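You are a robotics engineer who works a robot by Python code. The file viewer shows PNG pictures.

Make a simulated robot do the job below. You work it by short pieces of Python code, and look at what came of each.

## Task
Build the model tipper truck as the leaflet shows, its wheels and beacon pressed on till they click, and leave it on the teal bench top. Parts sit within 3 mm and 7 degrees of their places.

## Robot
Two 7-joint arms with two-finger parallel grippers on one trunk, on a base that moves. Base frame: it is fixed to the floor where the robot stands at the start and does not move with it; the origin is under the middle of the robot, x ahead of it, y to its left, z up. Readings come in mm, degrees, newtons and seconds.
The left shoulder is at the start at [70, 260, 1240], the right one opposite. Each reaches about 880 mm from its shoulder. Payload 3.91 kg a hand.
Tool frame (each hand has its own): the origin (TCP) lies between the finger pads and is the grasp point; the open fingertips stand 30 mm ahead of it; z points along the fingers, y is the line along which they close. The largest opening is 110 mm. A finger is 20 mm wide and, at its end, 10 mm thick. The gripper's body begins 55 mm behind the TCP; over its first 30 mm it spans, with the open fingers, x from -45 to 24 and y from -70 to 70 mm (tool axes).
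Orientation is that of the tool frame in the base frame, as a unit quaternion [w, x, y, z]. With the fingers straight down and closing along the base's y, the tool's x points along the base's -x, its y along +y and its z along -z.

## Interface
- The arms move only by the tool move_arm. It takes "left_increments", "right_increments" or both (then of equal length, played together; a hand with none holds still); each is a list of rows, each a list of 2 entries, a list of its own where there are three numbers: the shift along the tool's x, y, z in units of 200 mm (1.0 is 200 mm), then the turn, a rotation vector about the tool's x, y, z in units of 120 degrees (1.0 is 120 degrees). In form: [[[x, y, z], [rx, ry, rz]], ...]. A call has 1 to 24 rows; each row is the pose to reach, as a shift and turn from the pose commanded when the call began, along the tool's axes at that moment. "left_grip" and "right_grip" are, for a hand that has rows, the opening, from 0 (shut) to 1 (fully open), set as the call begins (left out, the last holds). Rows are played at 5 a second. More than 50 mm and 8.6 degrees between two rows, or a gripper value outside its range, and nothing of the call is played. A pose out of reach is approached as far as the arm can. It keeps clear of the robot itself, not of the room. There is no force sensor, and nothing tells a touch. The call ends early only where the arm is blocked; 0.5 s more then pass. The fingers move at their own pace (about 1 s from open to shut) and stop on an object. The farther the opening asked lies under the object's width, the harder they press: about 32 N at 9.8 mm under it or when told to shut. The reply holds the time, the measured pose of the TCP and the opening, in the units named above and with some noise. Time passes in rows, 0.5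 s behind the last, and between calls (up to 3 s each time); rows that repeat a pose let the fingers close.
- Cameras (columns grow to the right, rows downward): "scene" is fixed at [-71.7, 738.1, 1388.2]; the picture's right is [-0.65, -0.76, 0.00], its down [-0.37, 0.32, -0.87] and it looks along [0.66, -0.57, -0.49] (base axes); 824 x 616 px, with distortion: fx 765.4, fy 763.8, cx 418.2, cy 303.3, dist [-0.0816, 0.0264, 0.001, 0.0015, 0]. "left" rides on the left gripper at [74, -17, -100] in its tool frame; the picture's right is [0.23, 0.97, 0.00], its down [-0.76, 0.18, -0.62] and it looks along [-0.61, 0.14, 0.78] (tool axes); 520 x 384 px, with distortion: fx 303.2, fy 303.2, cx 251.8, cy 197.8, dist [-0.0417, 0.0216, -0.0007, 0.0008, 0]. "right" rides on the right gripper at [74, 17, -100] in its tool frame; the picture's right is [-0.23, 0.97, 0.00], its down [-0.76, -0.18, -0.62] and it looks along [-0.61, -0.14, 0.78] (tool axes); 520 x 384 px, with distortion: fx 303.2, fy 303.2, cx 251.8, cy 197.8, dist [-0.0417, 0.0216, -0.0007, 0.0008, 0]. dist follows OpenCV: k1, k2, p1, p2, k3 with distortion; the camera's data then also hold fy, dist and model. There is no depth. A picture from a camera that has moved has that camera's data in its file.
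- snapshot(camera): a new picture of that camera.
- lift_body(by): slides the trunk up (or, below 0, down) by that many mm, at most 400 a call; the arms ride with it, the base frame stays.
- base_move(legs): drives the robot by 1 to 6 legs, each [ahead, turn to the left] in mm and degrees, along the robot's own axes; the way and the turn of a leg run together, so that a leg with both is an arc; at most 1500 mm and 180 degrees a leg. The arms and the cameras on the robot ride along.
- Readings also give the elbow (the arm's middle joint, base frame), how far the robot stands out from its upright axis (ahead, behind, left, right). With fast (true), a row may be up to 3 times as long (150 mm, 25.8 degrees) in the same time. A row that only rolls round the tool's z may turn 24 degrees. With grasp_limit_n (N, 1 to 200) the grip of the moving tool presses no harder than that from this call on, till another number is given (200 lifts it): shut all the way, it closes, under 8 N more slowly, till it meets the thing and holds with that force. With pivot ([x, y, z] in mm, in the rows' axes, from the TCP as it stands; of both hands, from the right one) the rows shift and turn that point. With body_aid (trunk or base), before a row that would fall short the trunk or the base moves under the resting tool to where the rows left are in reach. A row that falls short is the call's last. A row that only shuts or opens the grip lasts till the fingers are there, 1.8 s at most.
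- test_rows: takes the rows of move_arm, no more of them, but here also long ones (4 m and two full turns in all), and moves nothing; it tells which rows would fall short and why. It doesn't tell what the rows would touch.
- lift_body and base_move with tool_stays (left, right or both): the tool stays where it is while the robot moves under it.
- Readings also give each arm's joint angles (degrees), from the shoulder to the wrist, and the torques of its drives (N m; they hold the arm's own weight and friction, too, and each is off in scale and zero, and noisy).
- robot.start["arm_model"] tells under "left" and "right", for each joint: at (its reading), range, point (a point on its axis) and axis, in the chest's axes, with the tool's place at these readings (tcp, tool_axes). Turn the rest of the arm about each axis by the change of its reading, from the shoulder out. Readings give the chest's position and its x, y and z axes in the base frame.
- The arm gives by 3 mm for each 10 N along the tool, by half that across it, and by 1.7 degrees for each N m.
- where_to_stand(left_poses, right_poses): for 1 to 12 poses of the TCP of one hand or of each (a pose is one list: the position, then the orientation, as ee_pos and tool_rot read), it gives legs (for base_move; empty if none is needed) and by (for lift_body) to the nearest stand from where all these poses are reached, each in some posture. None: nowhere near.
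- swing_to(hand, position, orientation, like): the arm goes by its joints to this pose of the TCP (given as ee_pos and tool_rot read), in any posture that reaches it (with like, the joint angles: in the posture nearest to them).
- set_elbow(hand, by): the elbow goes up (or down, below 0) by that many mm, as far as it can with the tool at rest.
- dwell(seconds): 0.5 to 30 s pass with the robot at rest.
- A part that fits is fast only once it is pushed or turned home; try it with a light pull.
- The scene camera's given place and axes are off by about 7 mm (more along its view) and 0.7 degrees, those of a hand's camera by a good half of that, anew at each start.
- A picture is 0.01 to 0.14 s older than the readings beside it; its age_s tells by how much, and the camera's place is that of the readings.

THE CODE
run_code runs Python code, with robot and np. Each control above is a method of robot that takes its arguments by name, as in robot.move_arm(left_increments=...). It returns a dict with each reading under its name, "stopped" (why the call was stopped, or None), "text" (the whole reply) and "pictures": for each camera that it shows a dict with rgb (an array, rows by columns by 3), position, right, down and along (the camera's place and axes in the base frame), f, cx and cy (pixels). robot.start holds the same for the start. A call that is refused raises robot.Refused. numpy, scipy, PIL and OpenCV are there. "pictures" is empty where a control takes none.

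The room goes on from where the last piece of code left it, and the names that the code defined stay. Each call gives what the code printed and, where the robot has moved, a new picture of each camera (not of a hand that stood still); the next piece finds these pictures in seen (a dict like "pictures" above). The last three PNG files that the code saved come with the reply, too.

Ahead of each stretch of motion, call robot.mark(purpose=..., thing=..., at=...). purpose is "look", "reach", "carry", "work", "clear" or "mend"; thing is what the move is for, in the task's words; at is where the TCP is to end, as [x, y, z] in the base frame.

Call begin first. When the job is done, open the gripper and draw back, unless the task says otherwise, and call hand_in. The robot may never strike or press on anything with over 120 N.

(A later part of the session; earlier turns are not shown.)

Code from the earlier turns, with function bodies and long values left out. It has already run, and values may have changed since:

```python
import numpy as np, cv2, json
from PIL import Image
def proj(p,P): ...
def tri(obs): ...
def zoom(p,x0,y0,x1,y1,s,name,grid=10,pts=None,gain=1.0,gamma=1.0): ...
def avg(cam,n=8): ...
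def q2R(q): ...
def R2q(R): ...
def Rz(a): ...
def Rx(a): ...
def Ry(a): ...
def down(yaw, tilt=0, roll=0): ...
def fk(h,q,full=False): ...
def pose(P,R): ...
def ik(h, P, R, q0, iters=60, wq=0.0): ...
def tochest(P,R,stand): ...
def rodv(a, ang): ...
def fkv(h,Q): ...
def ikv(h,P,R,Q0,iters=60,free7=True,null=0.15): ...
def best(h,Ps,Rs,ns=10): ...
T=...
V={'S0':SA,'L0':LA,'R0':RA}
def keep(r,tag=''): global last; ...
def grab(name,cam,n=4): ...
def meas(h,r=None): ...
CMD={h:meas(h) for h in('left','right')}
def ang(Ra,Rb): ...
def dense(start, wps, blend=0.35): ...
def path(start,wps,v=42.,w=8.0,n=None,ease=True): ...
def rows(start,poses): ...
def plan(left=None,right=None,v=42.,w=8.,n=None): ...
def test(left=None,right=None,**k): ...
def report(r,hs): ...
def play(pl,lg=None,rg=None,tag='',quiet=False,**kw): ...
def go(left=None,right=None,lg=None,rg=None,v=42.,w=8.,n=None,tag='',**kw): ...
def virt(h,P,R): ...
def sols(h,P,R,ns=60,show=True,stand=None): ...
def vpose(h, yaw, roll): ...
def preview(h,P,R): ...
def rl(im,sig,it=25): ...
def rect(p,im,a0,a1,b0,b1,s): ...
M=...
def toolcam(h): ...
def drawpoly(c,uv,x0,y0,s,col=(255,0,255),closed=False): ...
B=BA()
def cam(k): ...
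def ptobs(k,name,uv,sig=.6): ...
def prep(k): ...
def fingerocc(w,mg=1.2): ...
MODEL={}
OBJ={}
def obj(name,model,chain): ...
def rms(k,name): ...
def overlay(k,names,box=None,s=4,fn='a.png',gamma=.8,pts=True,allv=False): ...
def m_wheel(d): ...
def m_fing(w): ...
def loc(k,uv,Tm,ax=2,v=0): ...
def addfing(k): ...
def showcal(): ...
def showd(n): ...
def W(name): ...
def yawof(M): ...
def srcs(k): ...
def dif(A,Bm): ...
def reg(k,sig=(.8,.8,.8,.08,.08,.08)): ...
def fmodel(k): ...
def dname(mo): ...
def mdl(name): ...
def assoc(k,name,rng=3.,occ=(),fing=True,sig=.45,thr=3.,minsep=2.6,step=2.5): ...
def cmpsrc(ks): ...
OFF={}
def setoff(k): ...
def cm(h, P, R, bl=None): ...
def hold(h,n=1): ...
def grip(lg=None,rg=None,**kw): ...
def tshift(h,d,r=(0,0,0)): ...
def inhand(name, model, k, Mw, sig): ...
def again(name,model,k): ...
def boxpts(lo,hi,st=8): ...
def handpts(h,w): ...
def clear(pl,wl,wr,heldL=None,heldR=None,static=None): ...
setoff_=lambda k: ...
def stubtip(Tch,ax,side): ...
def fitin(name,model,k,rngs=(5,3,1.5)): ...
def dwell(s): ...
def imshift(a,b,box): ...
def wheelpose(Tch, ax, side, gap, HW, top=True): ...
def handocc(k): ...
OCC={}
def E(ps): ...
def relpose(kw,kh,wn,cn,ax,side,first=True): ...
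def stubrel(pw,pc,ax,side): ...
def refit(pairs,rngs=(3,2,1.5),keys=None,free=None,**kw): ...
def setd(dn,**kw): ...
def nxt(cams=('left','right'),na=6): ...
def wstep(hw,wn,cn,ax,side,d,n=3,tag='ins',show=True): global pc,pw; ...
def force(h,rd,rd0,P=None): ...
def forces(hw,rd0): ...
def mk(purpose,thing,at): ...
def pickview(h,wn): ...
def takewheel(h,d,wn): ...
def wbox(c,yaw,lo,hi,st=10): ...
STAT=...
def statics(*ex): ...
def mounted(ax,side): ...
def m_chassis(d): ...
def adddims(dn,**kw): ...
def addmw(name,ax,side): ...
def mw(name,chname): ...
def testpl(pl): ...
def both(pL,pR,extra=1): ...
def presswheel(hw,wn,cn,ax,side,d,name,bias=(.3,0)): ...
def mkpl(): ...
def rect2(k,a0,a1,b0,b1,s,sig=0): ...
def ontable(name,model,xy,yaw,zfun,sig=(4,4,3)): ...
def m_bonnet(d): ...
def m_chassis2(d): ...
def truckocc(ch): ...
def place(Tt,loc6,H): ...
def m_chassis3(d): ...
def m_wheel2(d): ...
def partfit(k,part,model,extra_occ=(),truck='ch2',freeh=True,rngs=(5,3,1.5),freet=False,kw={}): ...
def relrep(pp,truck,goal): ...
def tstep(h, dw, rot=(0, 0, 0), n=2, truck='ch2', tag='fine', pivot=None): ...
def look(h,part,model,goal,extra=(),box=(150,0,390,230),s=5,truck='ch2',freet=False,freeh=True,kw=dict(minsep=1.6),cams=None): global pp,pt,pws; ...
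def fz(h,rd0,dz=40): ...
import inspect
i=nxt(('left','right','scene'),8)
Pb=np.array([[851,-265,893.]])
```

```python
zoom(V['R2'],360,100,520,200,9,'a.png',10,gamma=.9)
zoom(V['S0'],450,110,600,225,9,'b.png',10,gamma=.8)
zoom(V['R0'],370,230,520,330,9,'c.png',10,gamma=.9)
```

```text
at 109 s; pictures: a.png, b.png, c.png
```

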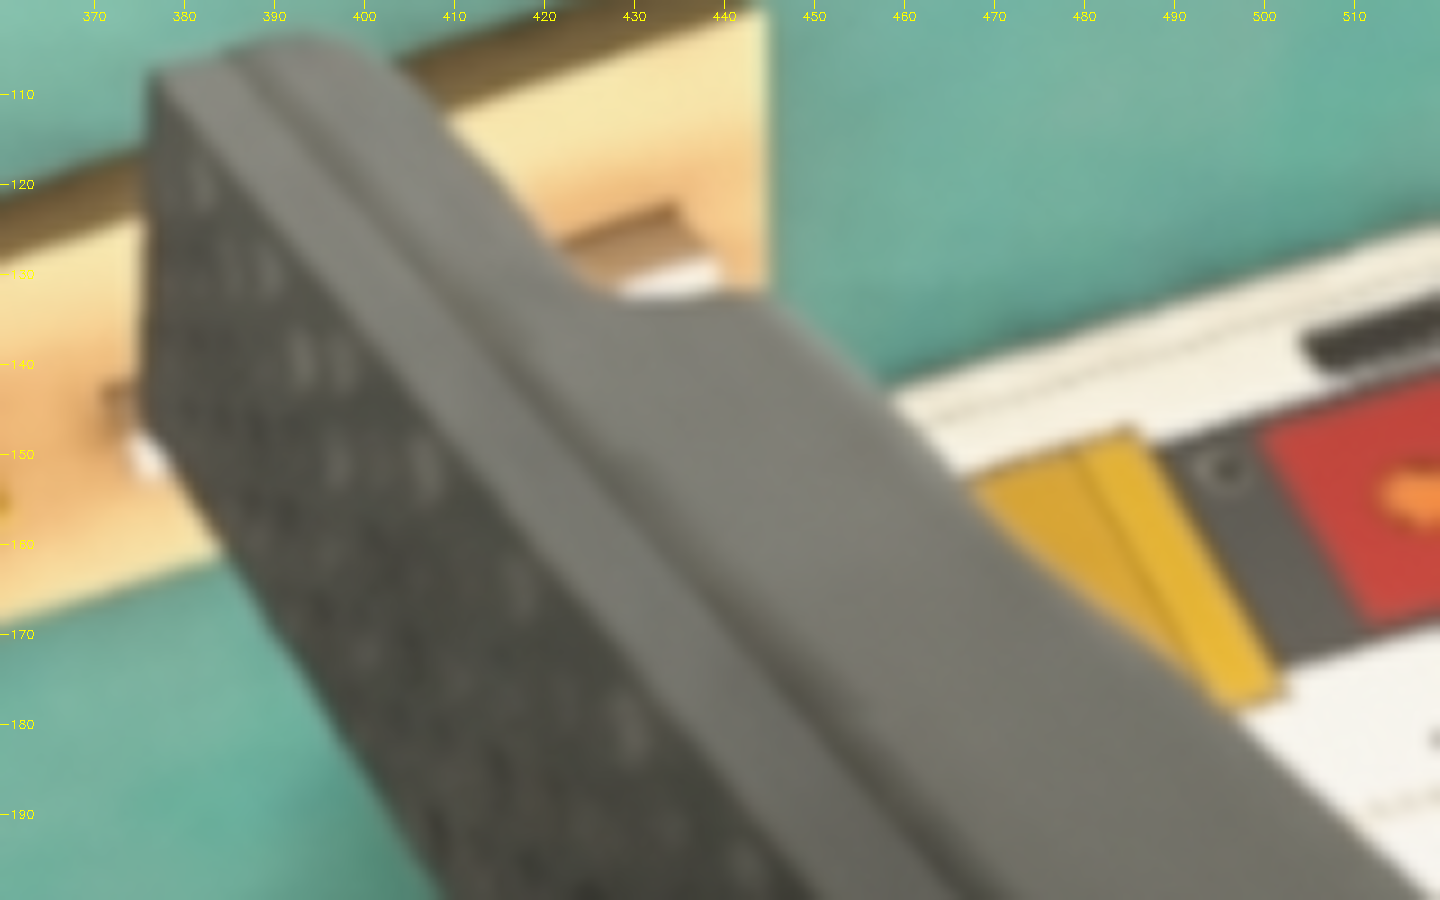

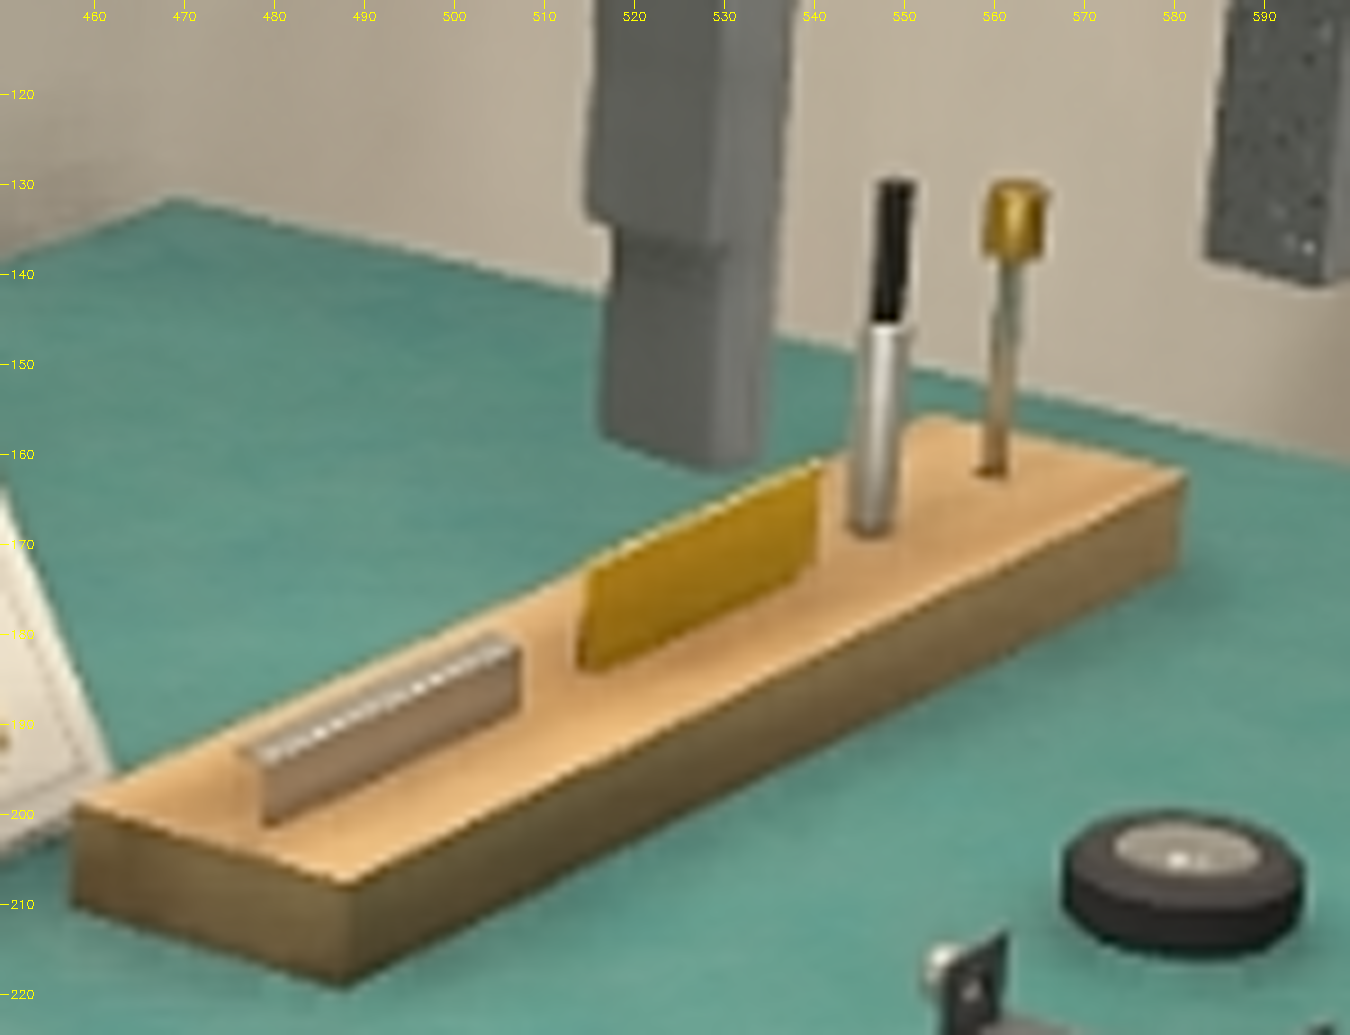

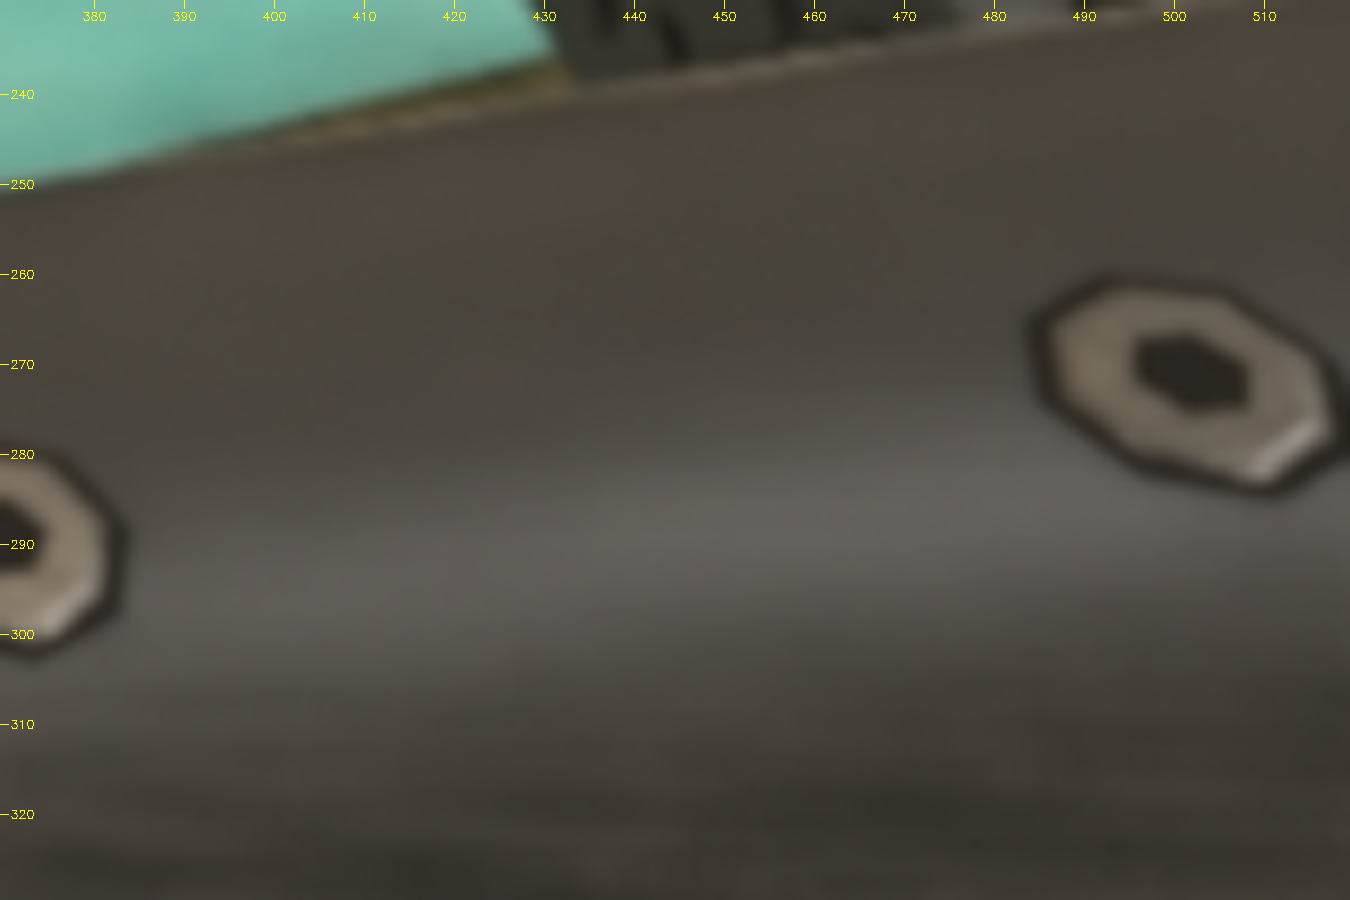

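```python
print(OBJ['bon'],OBJ['ch2'],[OBJ[w] for w in list(OBJ)[:6]])
print(V['R52']['chain'],V['S0']['chain'],V['R2']['chain'], B.sg['v_R52'],B.sg['v_R2'])
print(B.F(['table']))
```

```text
('bonnet', ['ch2', 'o_bon']) ('chassis', ['ch2']) [('chassis', ['table', 'ch0', 'ch0z']), ('wheel', ['table', 'wA']), ('wheel', ['table', 'wB']), ('wheel', ['table', 'wC']), ('wheel', ['table', 'wD']), ('fing', ['v_L0'])]
['v_R52', 'm_right'] ['m_scene'] ['v_R2', 'm_right'] [0.8  0.8  0.8  0.08 0.08 0.08] [0.8  0.8  0.8  0.08 0.08 0.08]
[[  1.     0.    -0.     0.  ]
 [  0.     1.     0.     0.  ]
 [  0.    -0.     1.   860.28]
 [  0.     0.     0.     1.  ]]
at 109 s; pictures: none, as the robot has not moved
```

```python
def m_rack(d):
    m=M(); a,b,h=d['w']/2,d['l']/2,d['h']; m.box((-a,-b,-h),(a,b,0)); m.poly([(a,b,0),(a,-b,0),(-a,-b,0),(-a,b,0)],face=False)
    m.poly([(a,b,-h),(a,-b,-h),(-a,-b,-h),(-a,b,-h)],face=False,w=.6)
    for sx in(1,-1):
        for sy in(1,-1): m.line((sx*a,sy*b,0),(sx*a,sy*b,-h),w=.7)
    return m
MODEL['rack']=m_rack; B.dims('d_rack',dict(w=(70,2),l=(339,3),h=(24,2)))
c=(np.array([807.3,-211.5])+np.array([876.7,-201.5]))/2+(np.array([857,-546.6])-np.array([807.3,-211.5]))/2
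fr=ontable('rack','rack',c,188.4,lambda d:d['h'],sig=(3,3,1.5))
def m_bumper(d):
    m=M(); l,xb,xf,t,hp,tl,td,rb=[d[k] for k in('l','xb','xf','t','hp','tl','td','rb')]; H=t-.1
    m.face([(xb+.1,l,H),(xf-rb,l,H),(xf-rb,-l,H),(xb+.1,-l,H)]); xm=xf-.5
    m.face([(xm,l,t-rb),(xm,-l,t-rb),(xm,-l,t-hp),(xm,l,t-hp)]); m.face([(xm,l,t-rb),(xm,-l,t-rb),(xf-rb,-l,H),(xf-rb,l,H)])
    m.bend((xf-rb,l,t-rb),(xf-rb,-l,t-rb),1,rb,(1,0,1))
    for s in(1,-1):
        m.line((xb,s*(tl+1),t-d['e']),(xb,s*l,t-d['e'])); m.line((xb,s*l,t),(xf-1,s*l,t),w=1.5); m.line((xm,s*l,t-rb),(xm,s*l,t-hp),w=.7)
    m.line((xm,l,t-hp),(xm,-l,t-hp),w=.7)
    x=d['xt']; tp=d['tp']; q=[(x,tl,0),(x,tl,-td+tp*2),(x,tl-tp,-td),(x,-tl+tp,-td),(x,-tl,-td+tp*2),(x,-tl,0)]; m.poly(q,closed=False,w=.7)
    m.line((x+.5,tl,t-.5),(x+.5,-tl,t-.5),'x')
    return m
MODEL['bumper']=m_bumper; B.dims('d_bumper',dict(l=(45.85,.7),xb=(-.6,0),xf=(8.3,.5),t=(1.2,0),hp=(25,3),tl=(17.8,1),td=(11,2),rb=(2,.3),xt=(-.6,.3),tp=(1,.5),e=(.4,.3)))
c0=np.array([[839.9,-220],[848.2,-219.7],[853.2,-310.9],[861.5,-310.1]]).mean(0)
B.frame('bu0',T([c0[0]+3.85,c0[1]+.55,896],Rz(188.4)),[2,2,2,.5,3,1.5]); obj('bu0','bumper',['bu0'])
ks=['S0','R2','R52','R43']; prs=[]
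for k in ks:
    OCC[(k,'rack')]=['bu0']; OCC[(k,'bu0')]=['rack']; prs+=[(k,'rack'),(k,'bu0')]
ims=[overlay(k,['rack','bu0'],b,s,None,pts=False) for k,b,s in(('S0',(450,110,600,225),8),('R52',(120,0,520,180),3),('R2',(150,80,520,260),3))]
for im,f in zip(ims,'abc'): Image.fromarray(im).save(f+'.png')
```

```text
at 109 s; pictures: a.png, b.png, c.png
```

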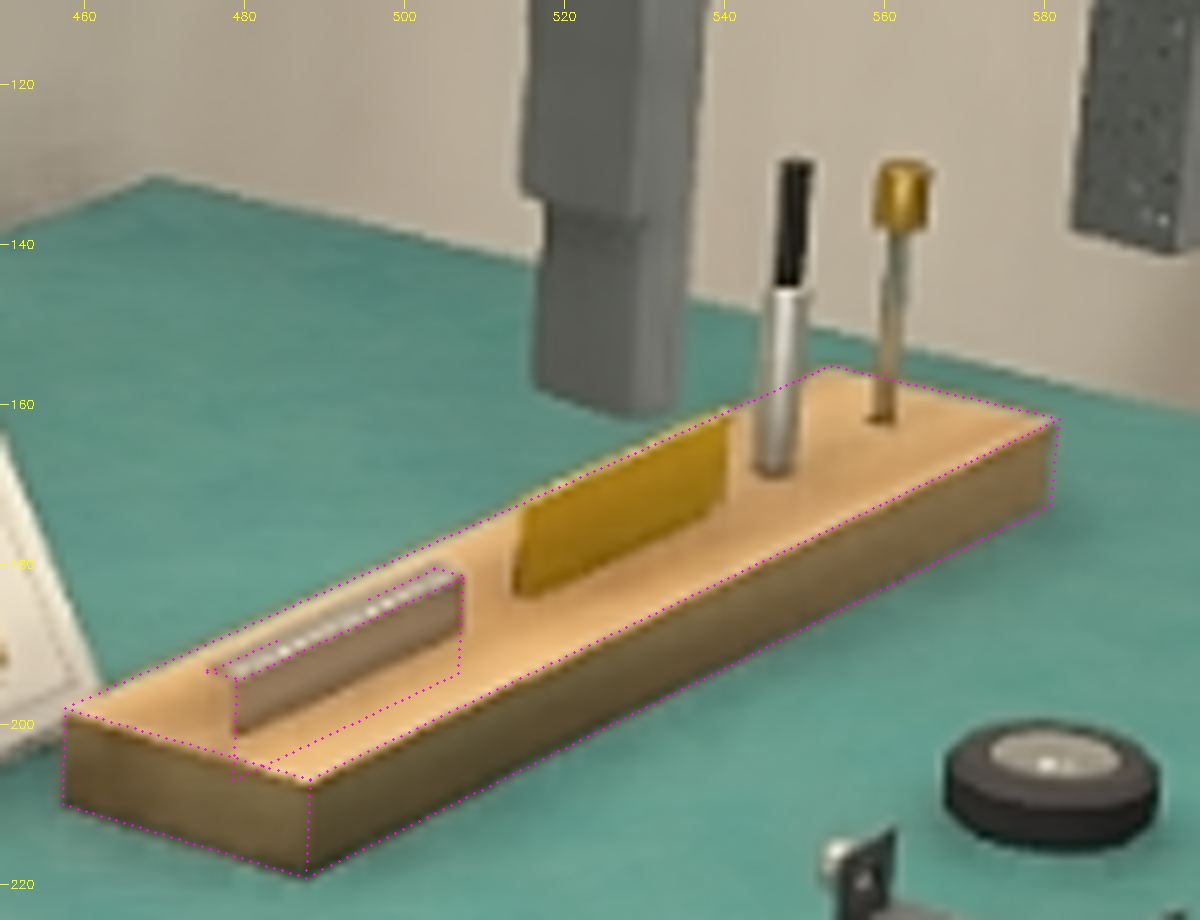

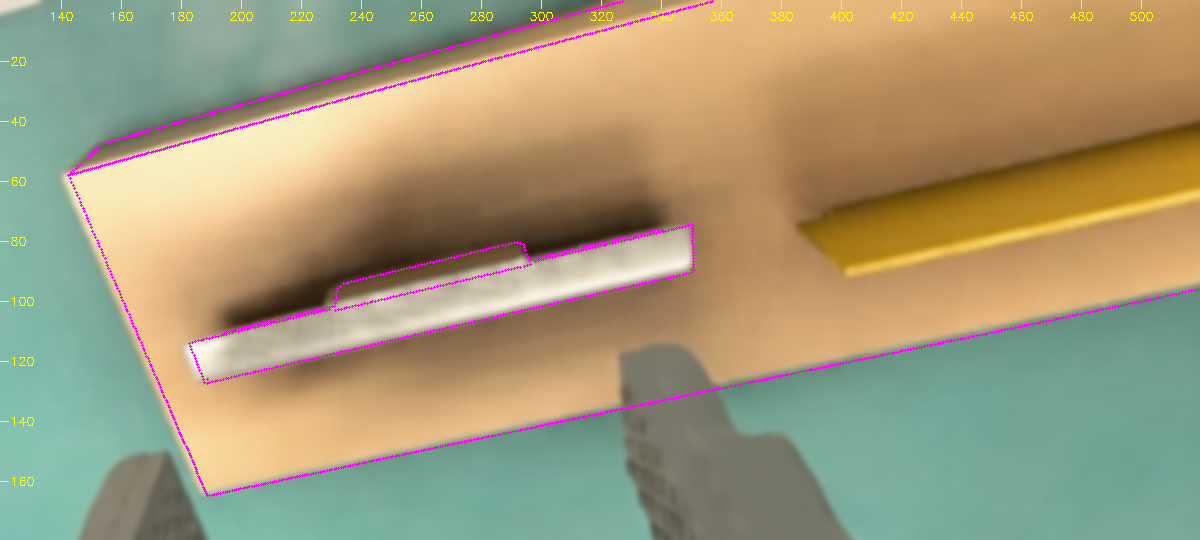

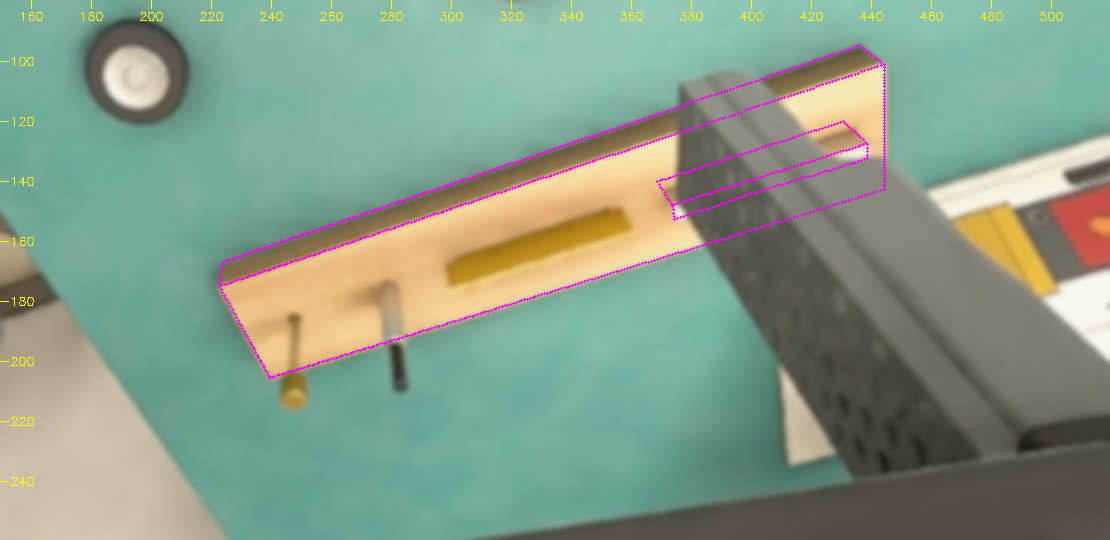

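```python
def m_gate(d):
    m=M(); le,he,ll,hl,t=d['le'],d['he'],d['ll'],d['hl'],d['t']/2
    m.face([(0,le,0),(0,le,he),(0,-le,he),(0,-le,0)]); m.face([(0,ll,0),(0,ll,-hl),(0,-ll,-hl),(0,-ll,0)])
    m.poly([(0,ll,-hl),(0,ll,0),(0,le,0),(0,le,he)],closed=False,face=False); m.poly([(0,-ll,-hl),(0,-ll,0),(0,-le,0),(0,-le,he)],closed=False,face=False); m.line((0,ll,-hl),(0,-ll,-hl))
    m.bend((0,le,he-t),(0,-le,he-t),1,t*1.25,(1,0,1)); m.bend((0,le,he-t),(0,-le,he-t),1,t*1.25,(-1,0,1))
    return m
def m_gate(d):
    m=M(); le,he,ll,hl,t=d['le'],d['he'],d['ll'],d['hl'],d['t']/2
    m.face([(0,le,0),(0,le,he),(0,-le,he),(0,-le,0)]); m.face([(0,ll,0),(0,ll,-hl),(0,-ll,-hl),(0,-ll,0)])
    m.poly([(0,ll,-hl),(0,ll,0),(0,le,0),(0,le,he)],closed=False,face=False); m.poly([(0,-ll,-hl),(0,-ll,0),(0,-le,0),(0,-le,he)],closed=False,face=False); m.line((0,ll,-hl),(0,-ll,-hl))
    m.line((0,le,he),(0,-le,he),'b')
    return m
def m_exh(d):
    m=M(); m.cyl((0,0,0),(0,0,d['h1']),2,d['r1']); m.cyl((0,0,d['h1']),(0,0,d['h2']),2,d['r2']); m.circ((0,0,d['h2']),2,d['r2'],sel='far'); m.circ((0,0,d['h1']),2,d['r2'],sel='near',w=.7); m.circ((0,0,0),2,d['r1'],sel='near',w=.7)
    m.cyl((0,0,-d['h0']),(0,0,0),2,d['r0']); m.circ((0,0,-d['h0']),2,d['r0']*.7,sel='near',w=.5); return m
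def m_pin(d):
    m=M(); m.cyl((0,0,0),(0,0,d['hh']),2,d['rh']); m.circ((0,0,d['hh']),2,d['rh']-.3,sel='far'); m.circ((0,0,0),2,d['rh']-.3,sel='near'); m.cyl((0,0,-d['L']+3),(0,0,0),2,d['r']); return m
MODEL.update(gate=m_gate,exh=m_exh,pin=m_pin)
B.dims('d_gate',dict(le=(47.3,1.5),he=(23,4),ll=(39.5,2),hl=(20,4),t=(1.2,0)))
B.dims('d_exh',dict(r1=(6,.7),r2=(4.3,.8),h1=(50,6),h2=(85,6),h0=(12,4),r0=(2.8,.4)))
B.dims('d_pin',dict(rh=(7.2,1),hh=(17,3),r=(2.7,.5),L=(80,5)))
Wr=W('rack'); S=cam('S0'); R2=cam('R2'); R52=cam('R52')
print('exh base',tri([(S,(546.3,168.2)),(R2,(279,176))]),'exh top',tri([(S,(549.3,129.7)),(R2,(283.3,208))]),'mid',tri([(S,(547.8,145.3)),(R2,(281.5,194))]))
print('pin base',tri([(S,(559.7,162)),(R2,(247.6,186))]),'pin top',tri([(S,(562.7,130.3)),(R2,(247.8,213))]))
print('gate top L',tri([(S,(515,172.7)),(R2,(360,156)),(R52,(401,90.5))]),'top R',tri([(S,(541,160.5)),(R2,(299,175))]),'ear L',tri([(S,(513.6,183)),(R52,(385.5,75))]))
```

```text
exh base (array([ 879.77, -457.87,  884.58]), [0.12, 0.12]) exh top (array([ 878.87, -457.19,  966.11]), [0.11, 0.11]) mid (array([ 879.49, -457.24,  933.33]), [0.3, 0.3])
pin base (array([ 888.83, -512.67,  883.62]), [0.21, 0.21]) pin top (array([ 887.48, -511.49,  953.06]), [0.16, 0.16])
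gate top L (array([ 855.52, -333.61,  908.51]), [0.73, 0.68, 0.91]) top R (array([ 868.15, -426.05,  910.21]), [0.89, 0.89]) ear L (array([ 856.82, -332.22,  888.01]), [0.47, 0.47])
at 109 s; pictures: none, as the robot has not moved
```

```python
B.frame('ga0',T([862.8,-379.5,888],Rz(188.4)),[2,2,2,.7,4,1.5]); obj('ga0','gate',['ga0']); setd('d_gate',he=21)
B.frame('ex0',T([879.7,-457.7,884.3],Rz(188.4)),[2,2,.7,2,2,0]); obj('ex0','exh',['ex0']); setd('d_exh',h1=49,h2=82)
B.frame('pi0',T([887.8,-511.8,936.5],Rz(188.4)),[2,2,3,2,2,0]); obj('pi0','pin',['pi0'])
RP=['rack','bu0','ga0','ex0','pi0']; prs=[]
for k in ks:
    for n in RP:
        if k in('R52','R43') and n in('ex0','pi0'): continue
        OCC[(k,n)]=[q for q in RP if q!=n]; prs.append((k,n))
fre=fr+['bu0','ga0','ex0','pi0','d_bumper','d_gate','d_exh','d_pin','v_R2','v_R52','v_R43']
refit(prs,(3,2,1.5),keys=E(prs)+['rack_on'],free=fre,minsep=1.8,step=1.5)
for n in RP: print(n,W(n)[:3,3],B.x[n][3:],B.sd(n)[:3],[rms(k,n) for k in ks])
for m_ in('rack','bumper','gate','exh','pin'): showd('d_'+m_)
print(B.x['v_R2'],B.x['v_R52'],B.x['v_R43'])
ims=[overlay(k,RP,b,s,None,pts=False) for k,b,s in(('S0',(450,110,600,225),8),('R52',(120,0,520,180),3),('R2',(220,100,450,230),6))]
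for im,f in zip(ims,'abc'): Image.fromarray(im).save(f+'.png')
```

```text
rack [ 866.77 -373.49  883.96] [0.   0.   0.18] [0.23 0.35 0.  ] [(240, 0.12), (367, 0.18), (594, 0.14), (605, 0.1)]
bu0 [ 854.67 -264.26  897.4 ] [-0.04  0.73  0.05] [0.25 0.32 0.37] [(31, 0.46), None, (230, 0.37), (230, 0.32)]
ga0 [ 862.37 -379.2   887.51] [ 0.01 -0.64  0.14] [0.32 0.38 0.65] [(28, 0.15), (51, 0.12), (101, 0.09), (101, 0.1)]
ex0 [ 879.86 -457.63  884.31] [0.23 0.21 0.  ] [0.48 0.52 0.69] [(50, 0.22), (42, 0.21), None, None]
pi0 [ 887.53 -511.75  937.43] [0.23 0.62 0.  ] [0.4  0.54 0.71] [(38, 0.22), (37, 0.22), None, None]
d_rack {'w': '70.27(0.14)', 'l': '340.25(0.44)', 'h': '23.52(0.17)'}
d_bumper {'l': '45.87(0.13)', 'xf': '8.27(0.18)', 'hp': '25.00(3.00)', 'tl': '18.26(0.22)', 'td': '9.58(1.09)', 'rb': '2.06(0.29)', 'xt': '-0.58(0.28)', 'tp': '1.00(0.50)', 'e': '0.14(0.27)'}
d_gate {'le': '47.05(0.22)', 'he': '22.73(0.63)', 'll': '39.50(2.00)', 'hl': '20.00(4.00)'}
d_exh {'r1': '6.01(0.13)', 'r2': '3.40(0.14)', 'h1': '50.75(0.99)', 'h2': '81.11(0.85)', 'h0': '12.00(4.00)', 'r0': '2.80(0.40)'}
d_pin {'rh': '6.57(0.22)', 'hh': '14.79(0.83)', 'r': '2.91(0.13)', 'L': '80.00(5.00)'}
[ 0.01  0.73 -0.06 -0.04  0.03 -0.05] [-0.68  0.39 -0.36 -0.01 -0.04 -0.02] [ 0.36 -0.71 -1.05  0.03 -0.02  0.05]
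at 109 s; pictures: a.png, b.png, c.png
```

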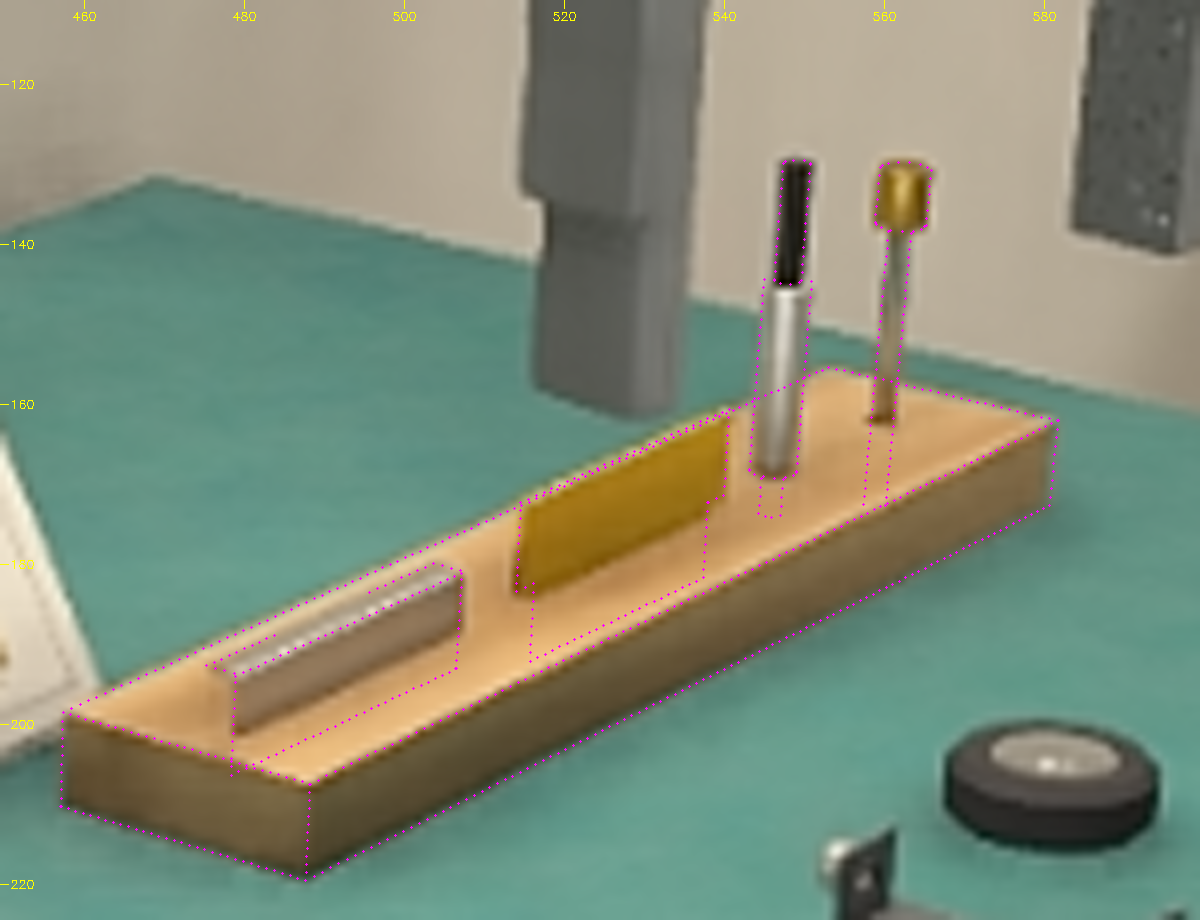

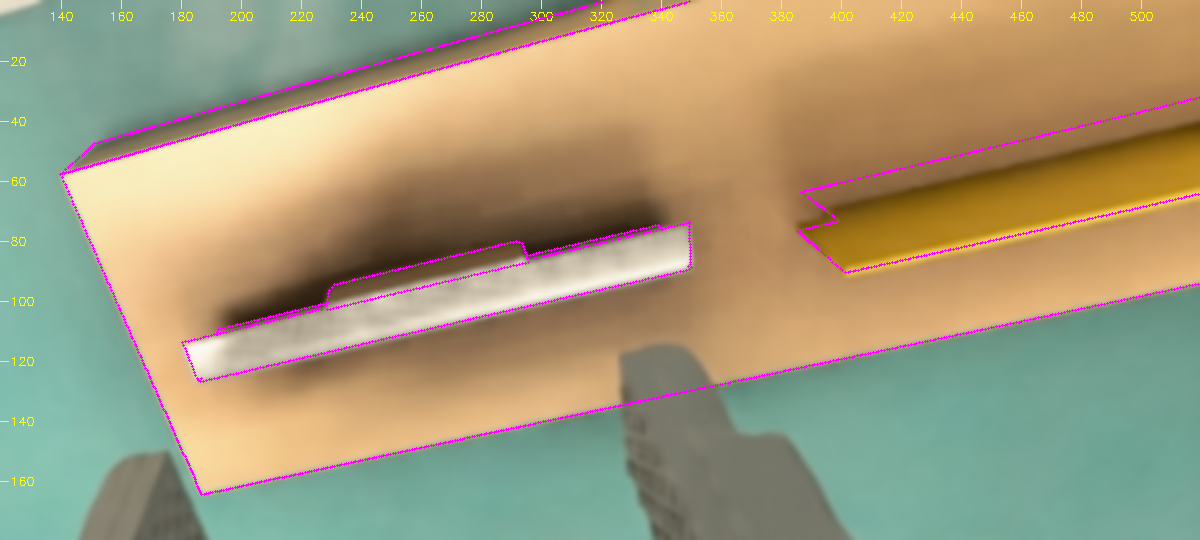

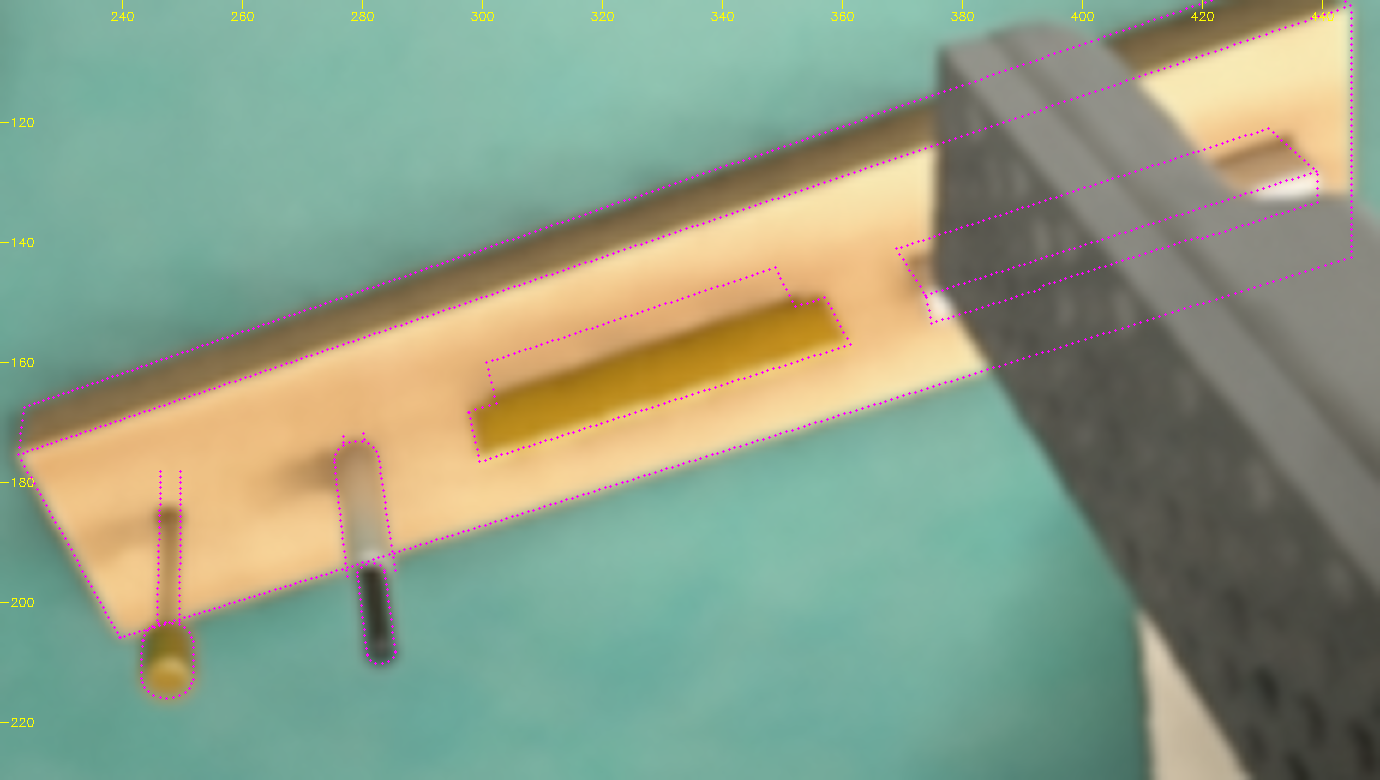

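```python
STAT.pop('bonnet',None); STAT['bonnet']=ap(W('bon'),boxpts([-16,-21.5,0],[16,21.5,30.6],5))
P0,R0_=CMD['left']
pL=path(CMD['left'],[(P0+[0,0,62],R0_,25),(np.array([745,192,1012.]),down(98.4))],v=40,w=8)
pl={'left':pL+[pL[-1]]}
print(len(pL)); testpl(pl); clear(pl,110,68,static=statics())
```

```text
13
14 rows: every row is in reach
LR gap / height L / height R / static L,R
[[222 223 221 221 222 225 230 237 246 257 270 284 291 291]
 [ 71 107 113 114 115 116 117 118 119 120 120 121 122 122]
 [ 75  75  75  75  75  75  75  75  75  75  75  75  75  75]
 [ 24  44  40  39  40  42  40  40  41  42  43  44  44  44]
 [ 19  19  19  19  19  19  19  19  19  19  19  19  19  19]]
at 109 s; pictures: scene
```

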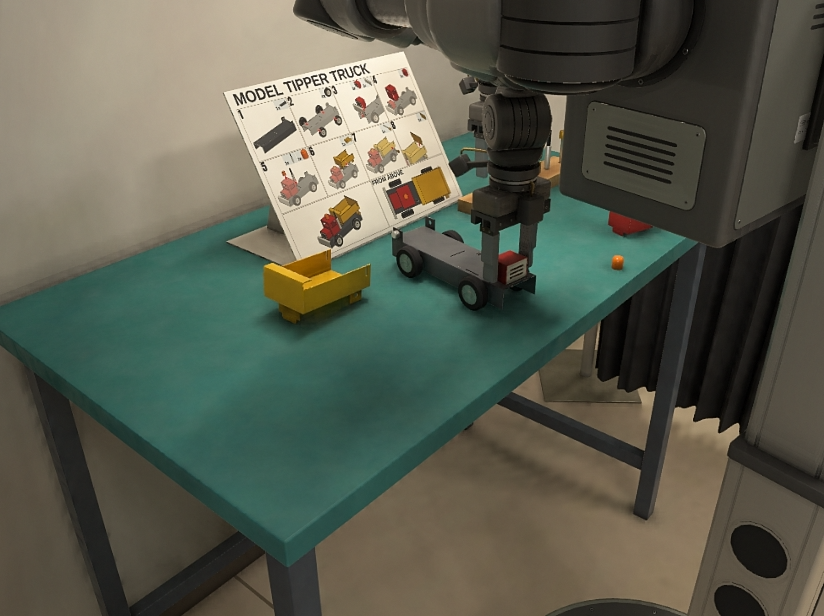

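```python
mk('clear','bonnet',pL[-1][0])
r=play(pl,lg=104,tag='clear bonnet')
i=nxt(('left','scene'),8); print(i)
zoom(V['L%d'%i],0,0,520,384,3,'a.png',20,gamma=.8)
overlay('S%d'%i,['ch2','bon'],(370,200,560,330),7,'b.png',pts=False)
```

```text
left pos [ 745.7  191.4 1012.8] err(tool) [ 0.7 -0.6 -0.8] rot [-0.25  0.06 -0.04] grip 104.4 q [104.6, 21.4, -124.1, 100.8, -59.5, 8.5, -94.0]
t 112.2 stopped None chest [222.2, 0.5, 1318.7]
53
at 112 s; pictures: scene, left, a.png, b.png
```

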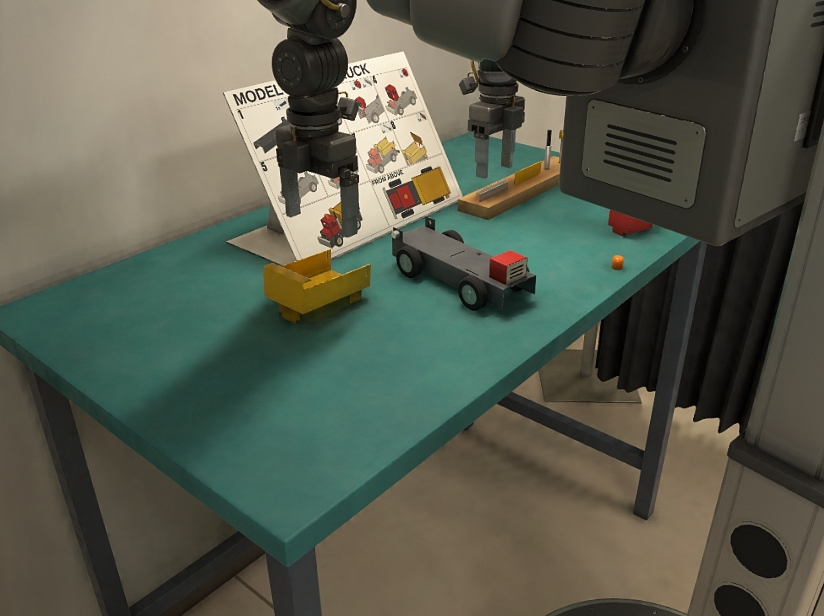

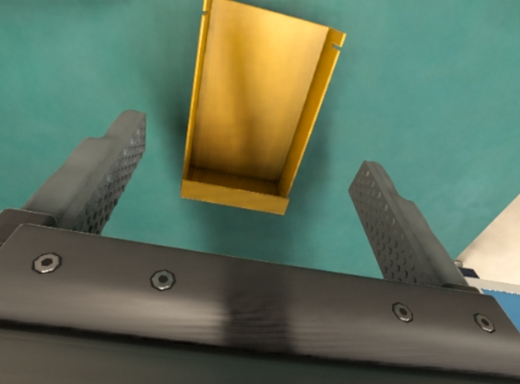

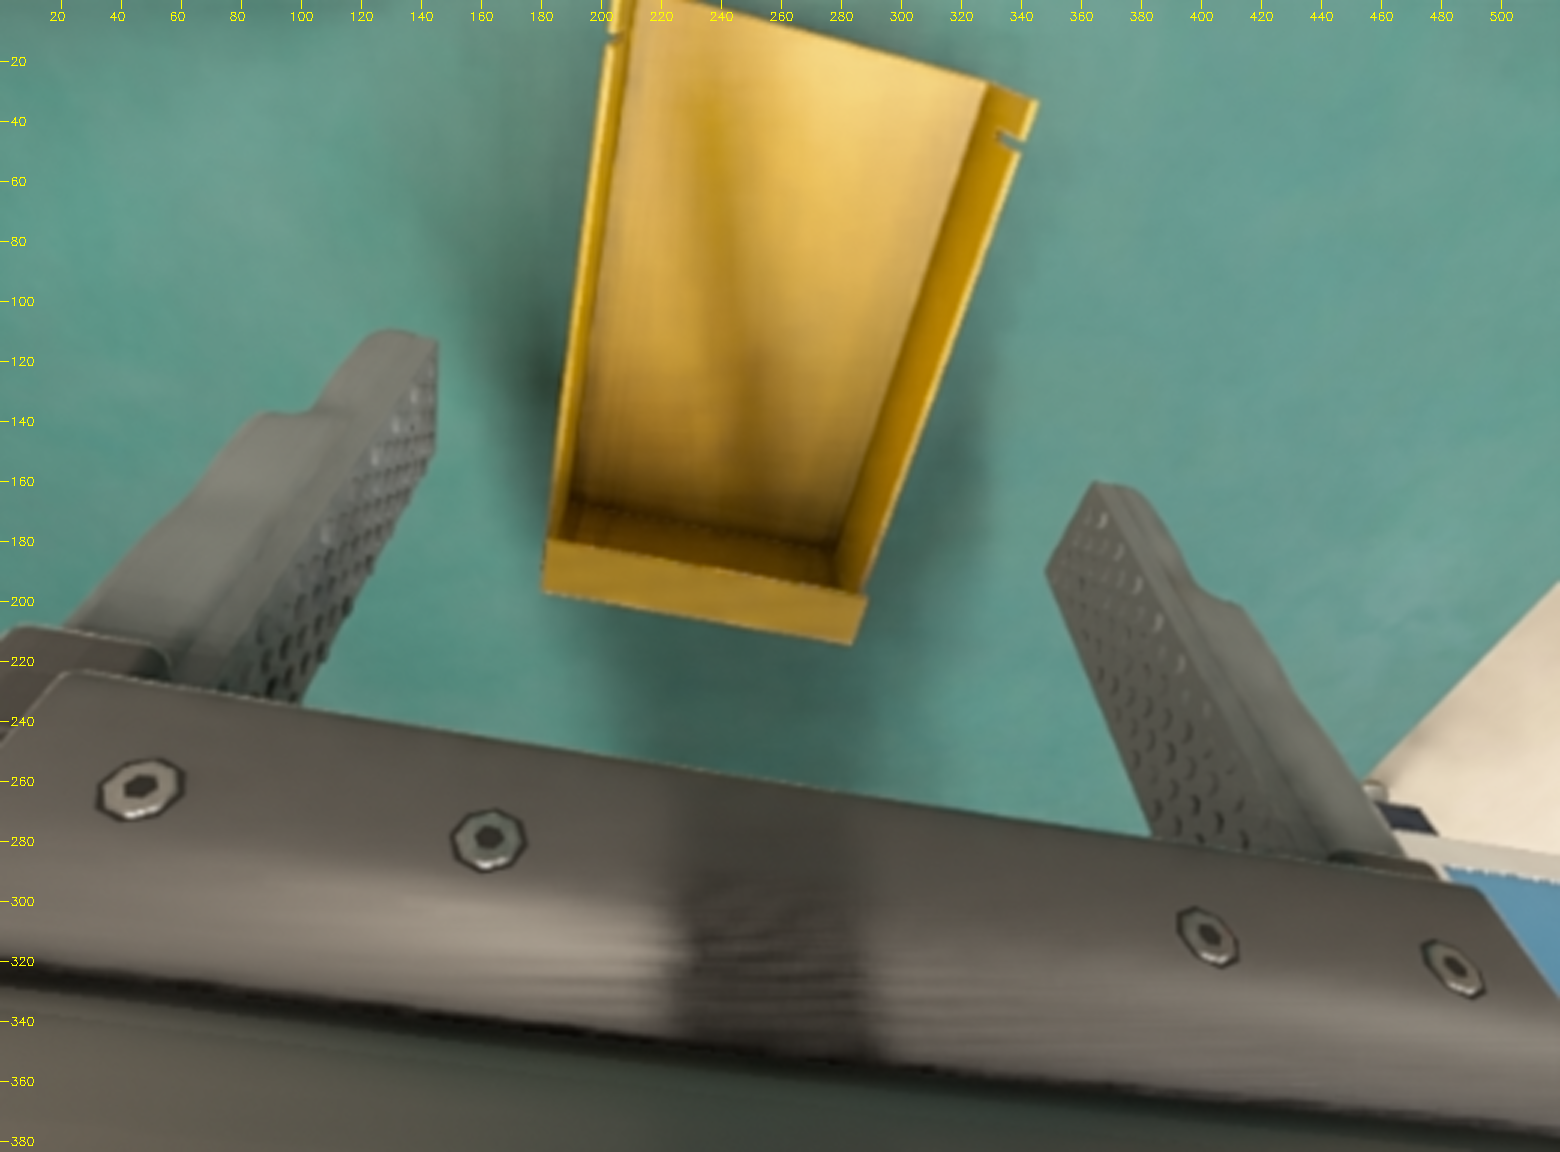

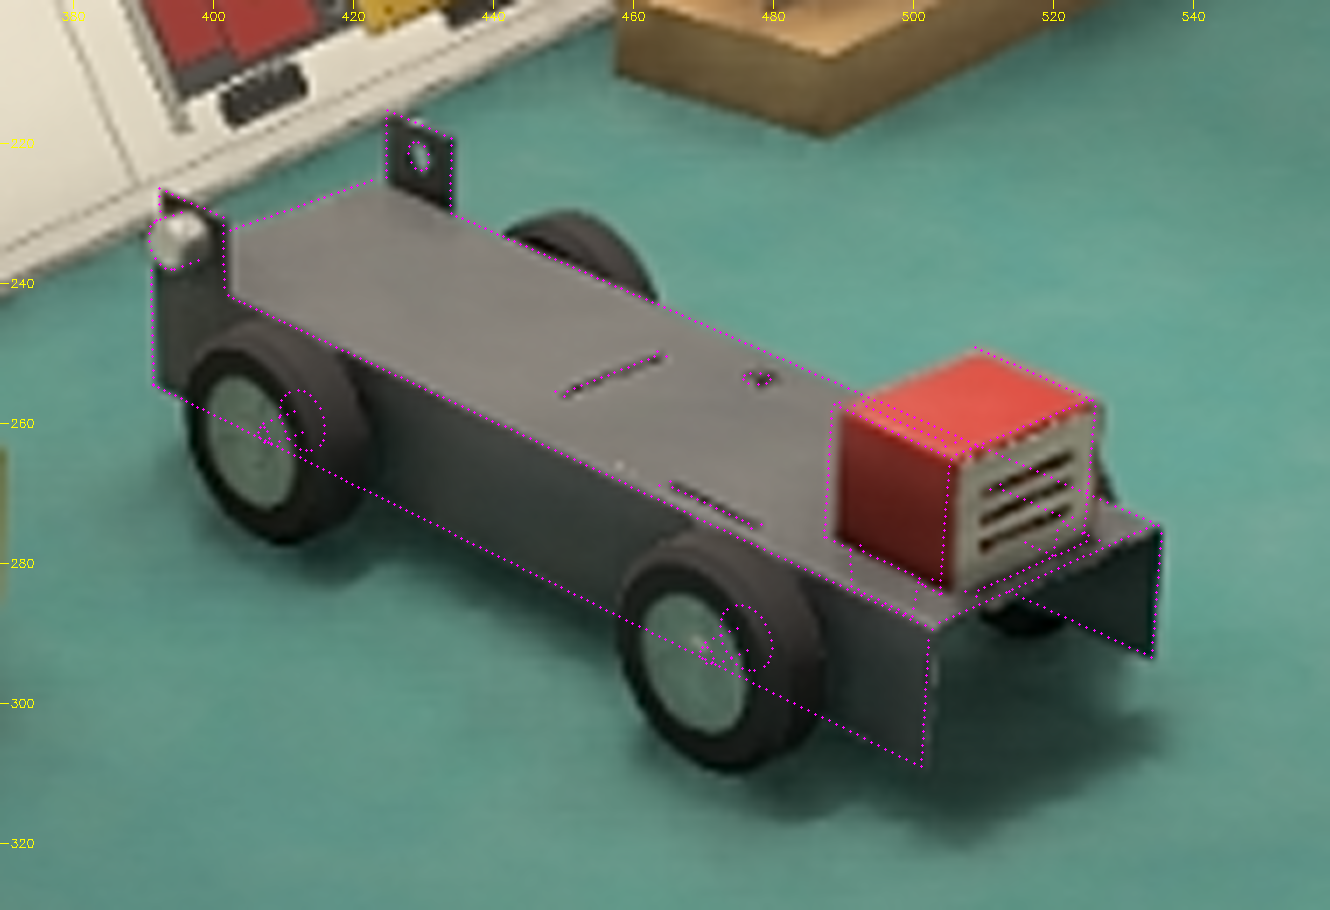

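```python
OCC[('S53','bon')]=[]; prs=[('S53','bon'),('L52','bon'),('L52','ch2')]; OCC[('L52','ch2')]=['bon']+truckocc('ch2')
refit(prs,(2.5,1.5),keys=E(prs),free=['o_bon','v_L52'],minsep=1.6); print(to6(B.F(['o_bon'])),B.sd('o_bon'),[rms(*p) for p in prs])
print('off right',setoff('R52'),dif(T(*V['R43']['rd']['cmd']['right']),B.F(['v_R43'])))
OFF['right']=np.array([0.3,-.2,.3,0,0,0])
Wb=W('bu0'); Pg=ap(Wb,[[3.8,0,0]])[0]; Pg[2]=917.3; Rg=down(188.5)
pR=path(CMD['right'],[cm('right',Pg+[0,0,30],Rg,8),cm('right',Pg,Rg)],v=12,w=8)
pl={'right':pR+[pR[-1]]}; print(len(pR),np.array([p[0] for p in pR]))
```

```text
[-23.96  -0.46  -1.27  -0.52  -0.1   -0.7 ] [0.2  0.13 0.16 0.29 0.25 0.23] [(42, 0.43), (112, 0.23), (232, 0.21)]
off right [ 1.14 -0.28 -0.47 -0.01  0.08  0.02] [ 1.47 -0.72 -0.31  0.04  0.14 -0.05]
6 [[ 842.74 -259.71  960.35]
 [ 847.66 -262.78  951.86]
 [ 850.45 -264.52  942.19]
 [ 850.61 -264.62  931.92]
 [ 850.61 -264.62  921.63]
 [ 850.61 -264.62  917.  ]]
at 112 s; pictures: none, as the robot has not moved
```

```python
OFF['right']=np.array([0.8,-.3,0,0,0,0])
pR=path(CMD['right'],[cm('right',Pg+[0,0,32],Rg,8),cm('right',Pg,Rg)],v=11,w=8)
pl={'right':pR+[pR[-1]]}
mk('reach','bumper',Pg)
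r=play(pl,rg=101,tag='reach bumper')
i=nxt(('right',),8); k='R%d'%i; print(k)
prs=[(k,n) for n in('rack','bu0','ga0')]
for _,n in prs: OCC[(k,n)]=[q for q in RP if q!=n]
refit(prs,(4,2,1.5),keys=E(prs),free=['v_'+k],minsep=1.8)
print('bumper in tool',to6(inv(B.F(['v_'+k]))@W('bu0')),[rms(*p) for p in prs])
overlay(k,['rack','bu0','ga0'],(60,40,520,260),3,'a.png',pts=False)
```

```text
right pos [ 849.4 -263.1  918.1] err(tool) [-0.49 -1.51 -0.8 ] rot [ 0.01 -0.11  0.01] grip 100.6 q [87.0, 19.5, -118.5, 60.7, -62.4, 11.6, -53.9]
t 113.8 stopped None chest [222.1, 0.4, 1318.7]
R54
bumper in tool [   5.19    1.11   22.36    0.15 -179.11    0.02] [(490, 0.2), (166, 0.66), (22, 0.24)]
at 114 s; pictures: scene, right, a.png
```

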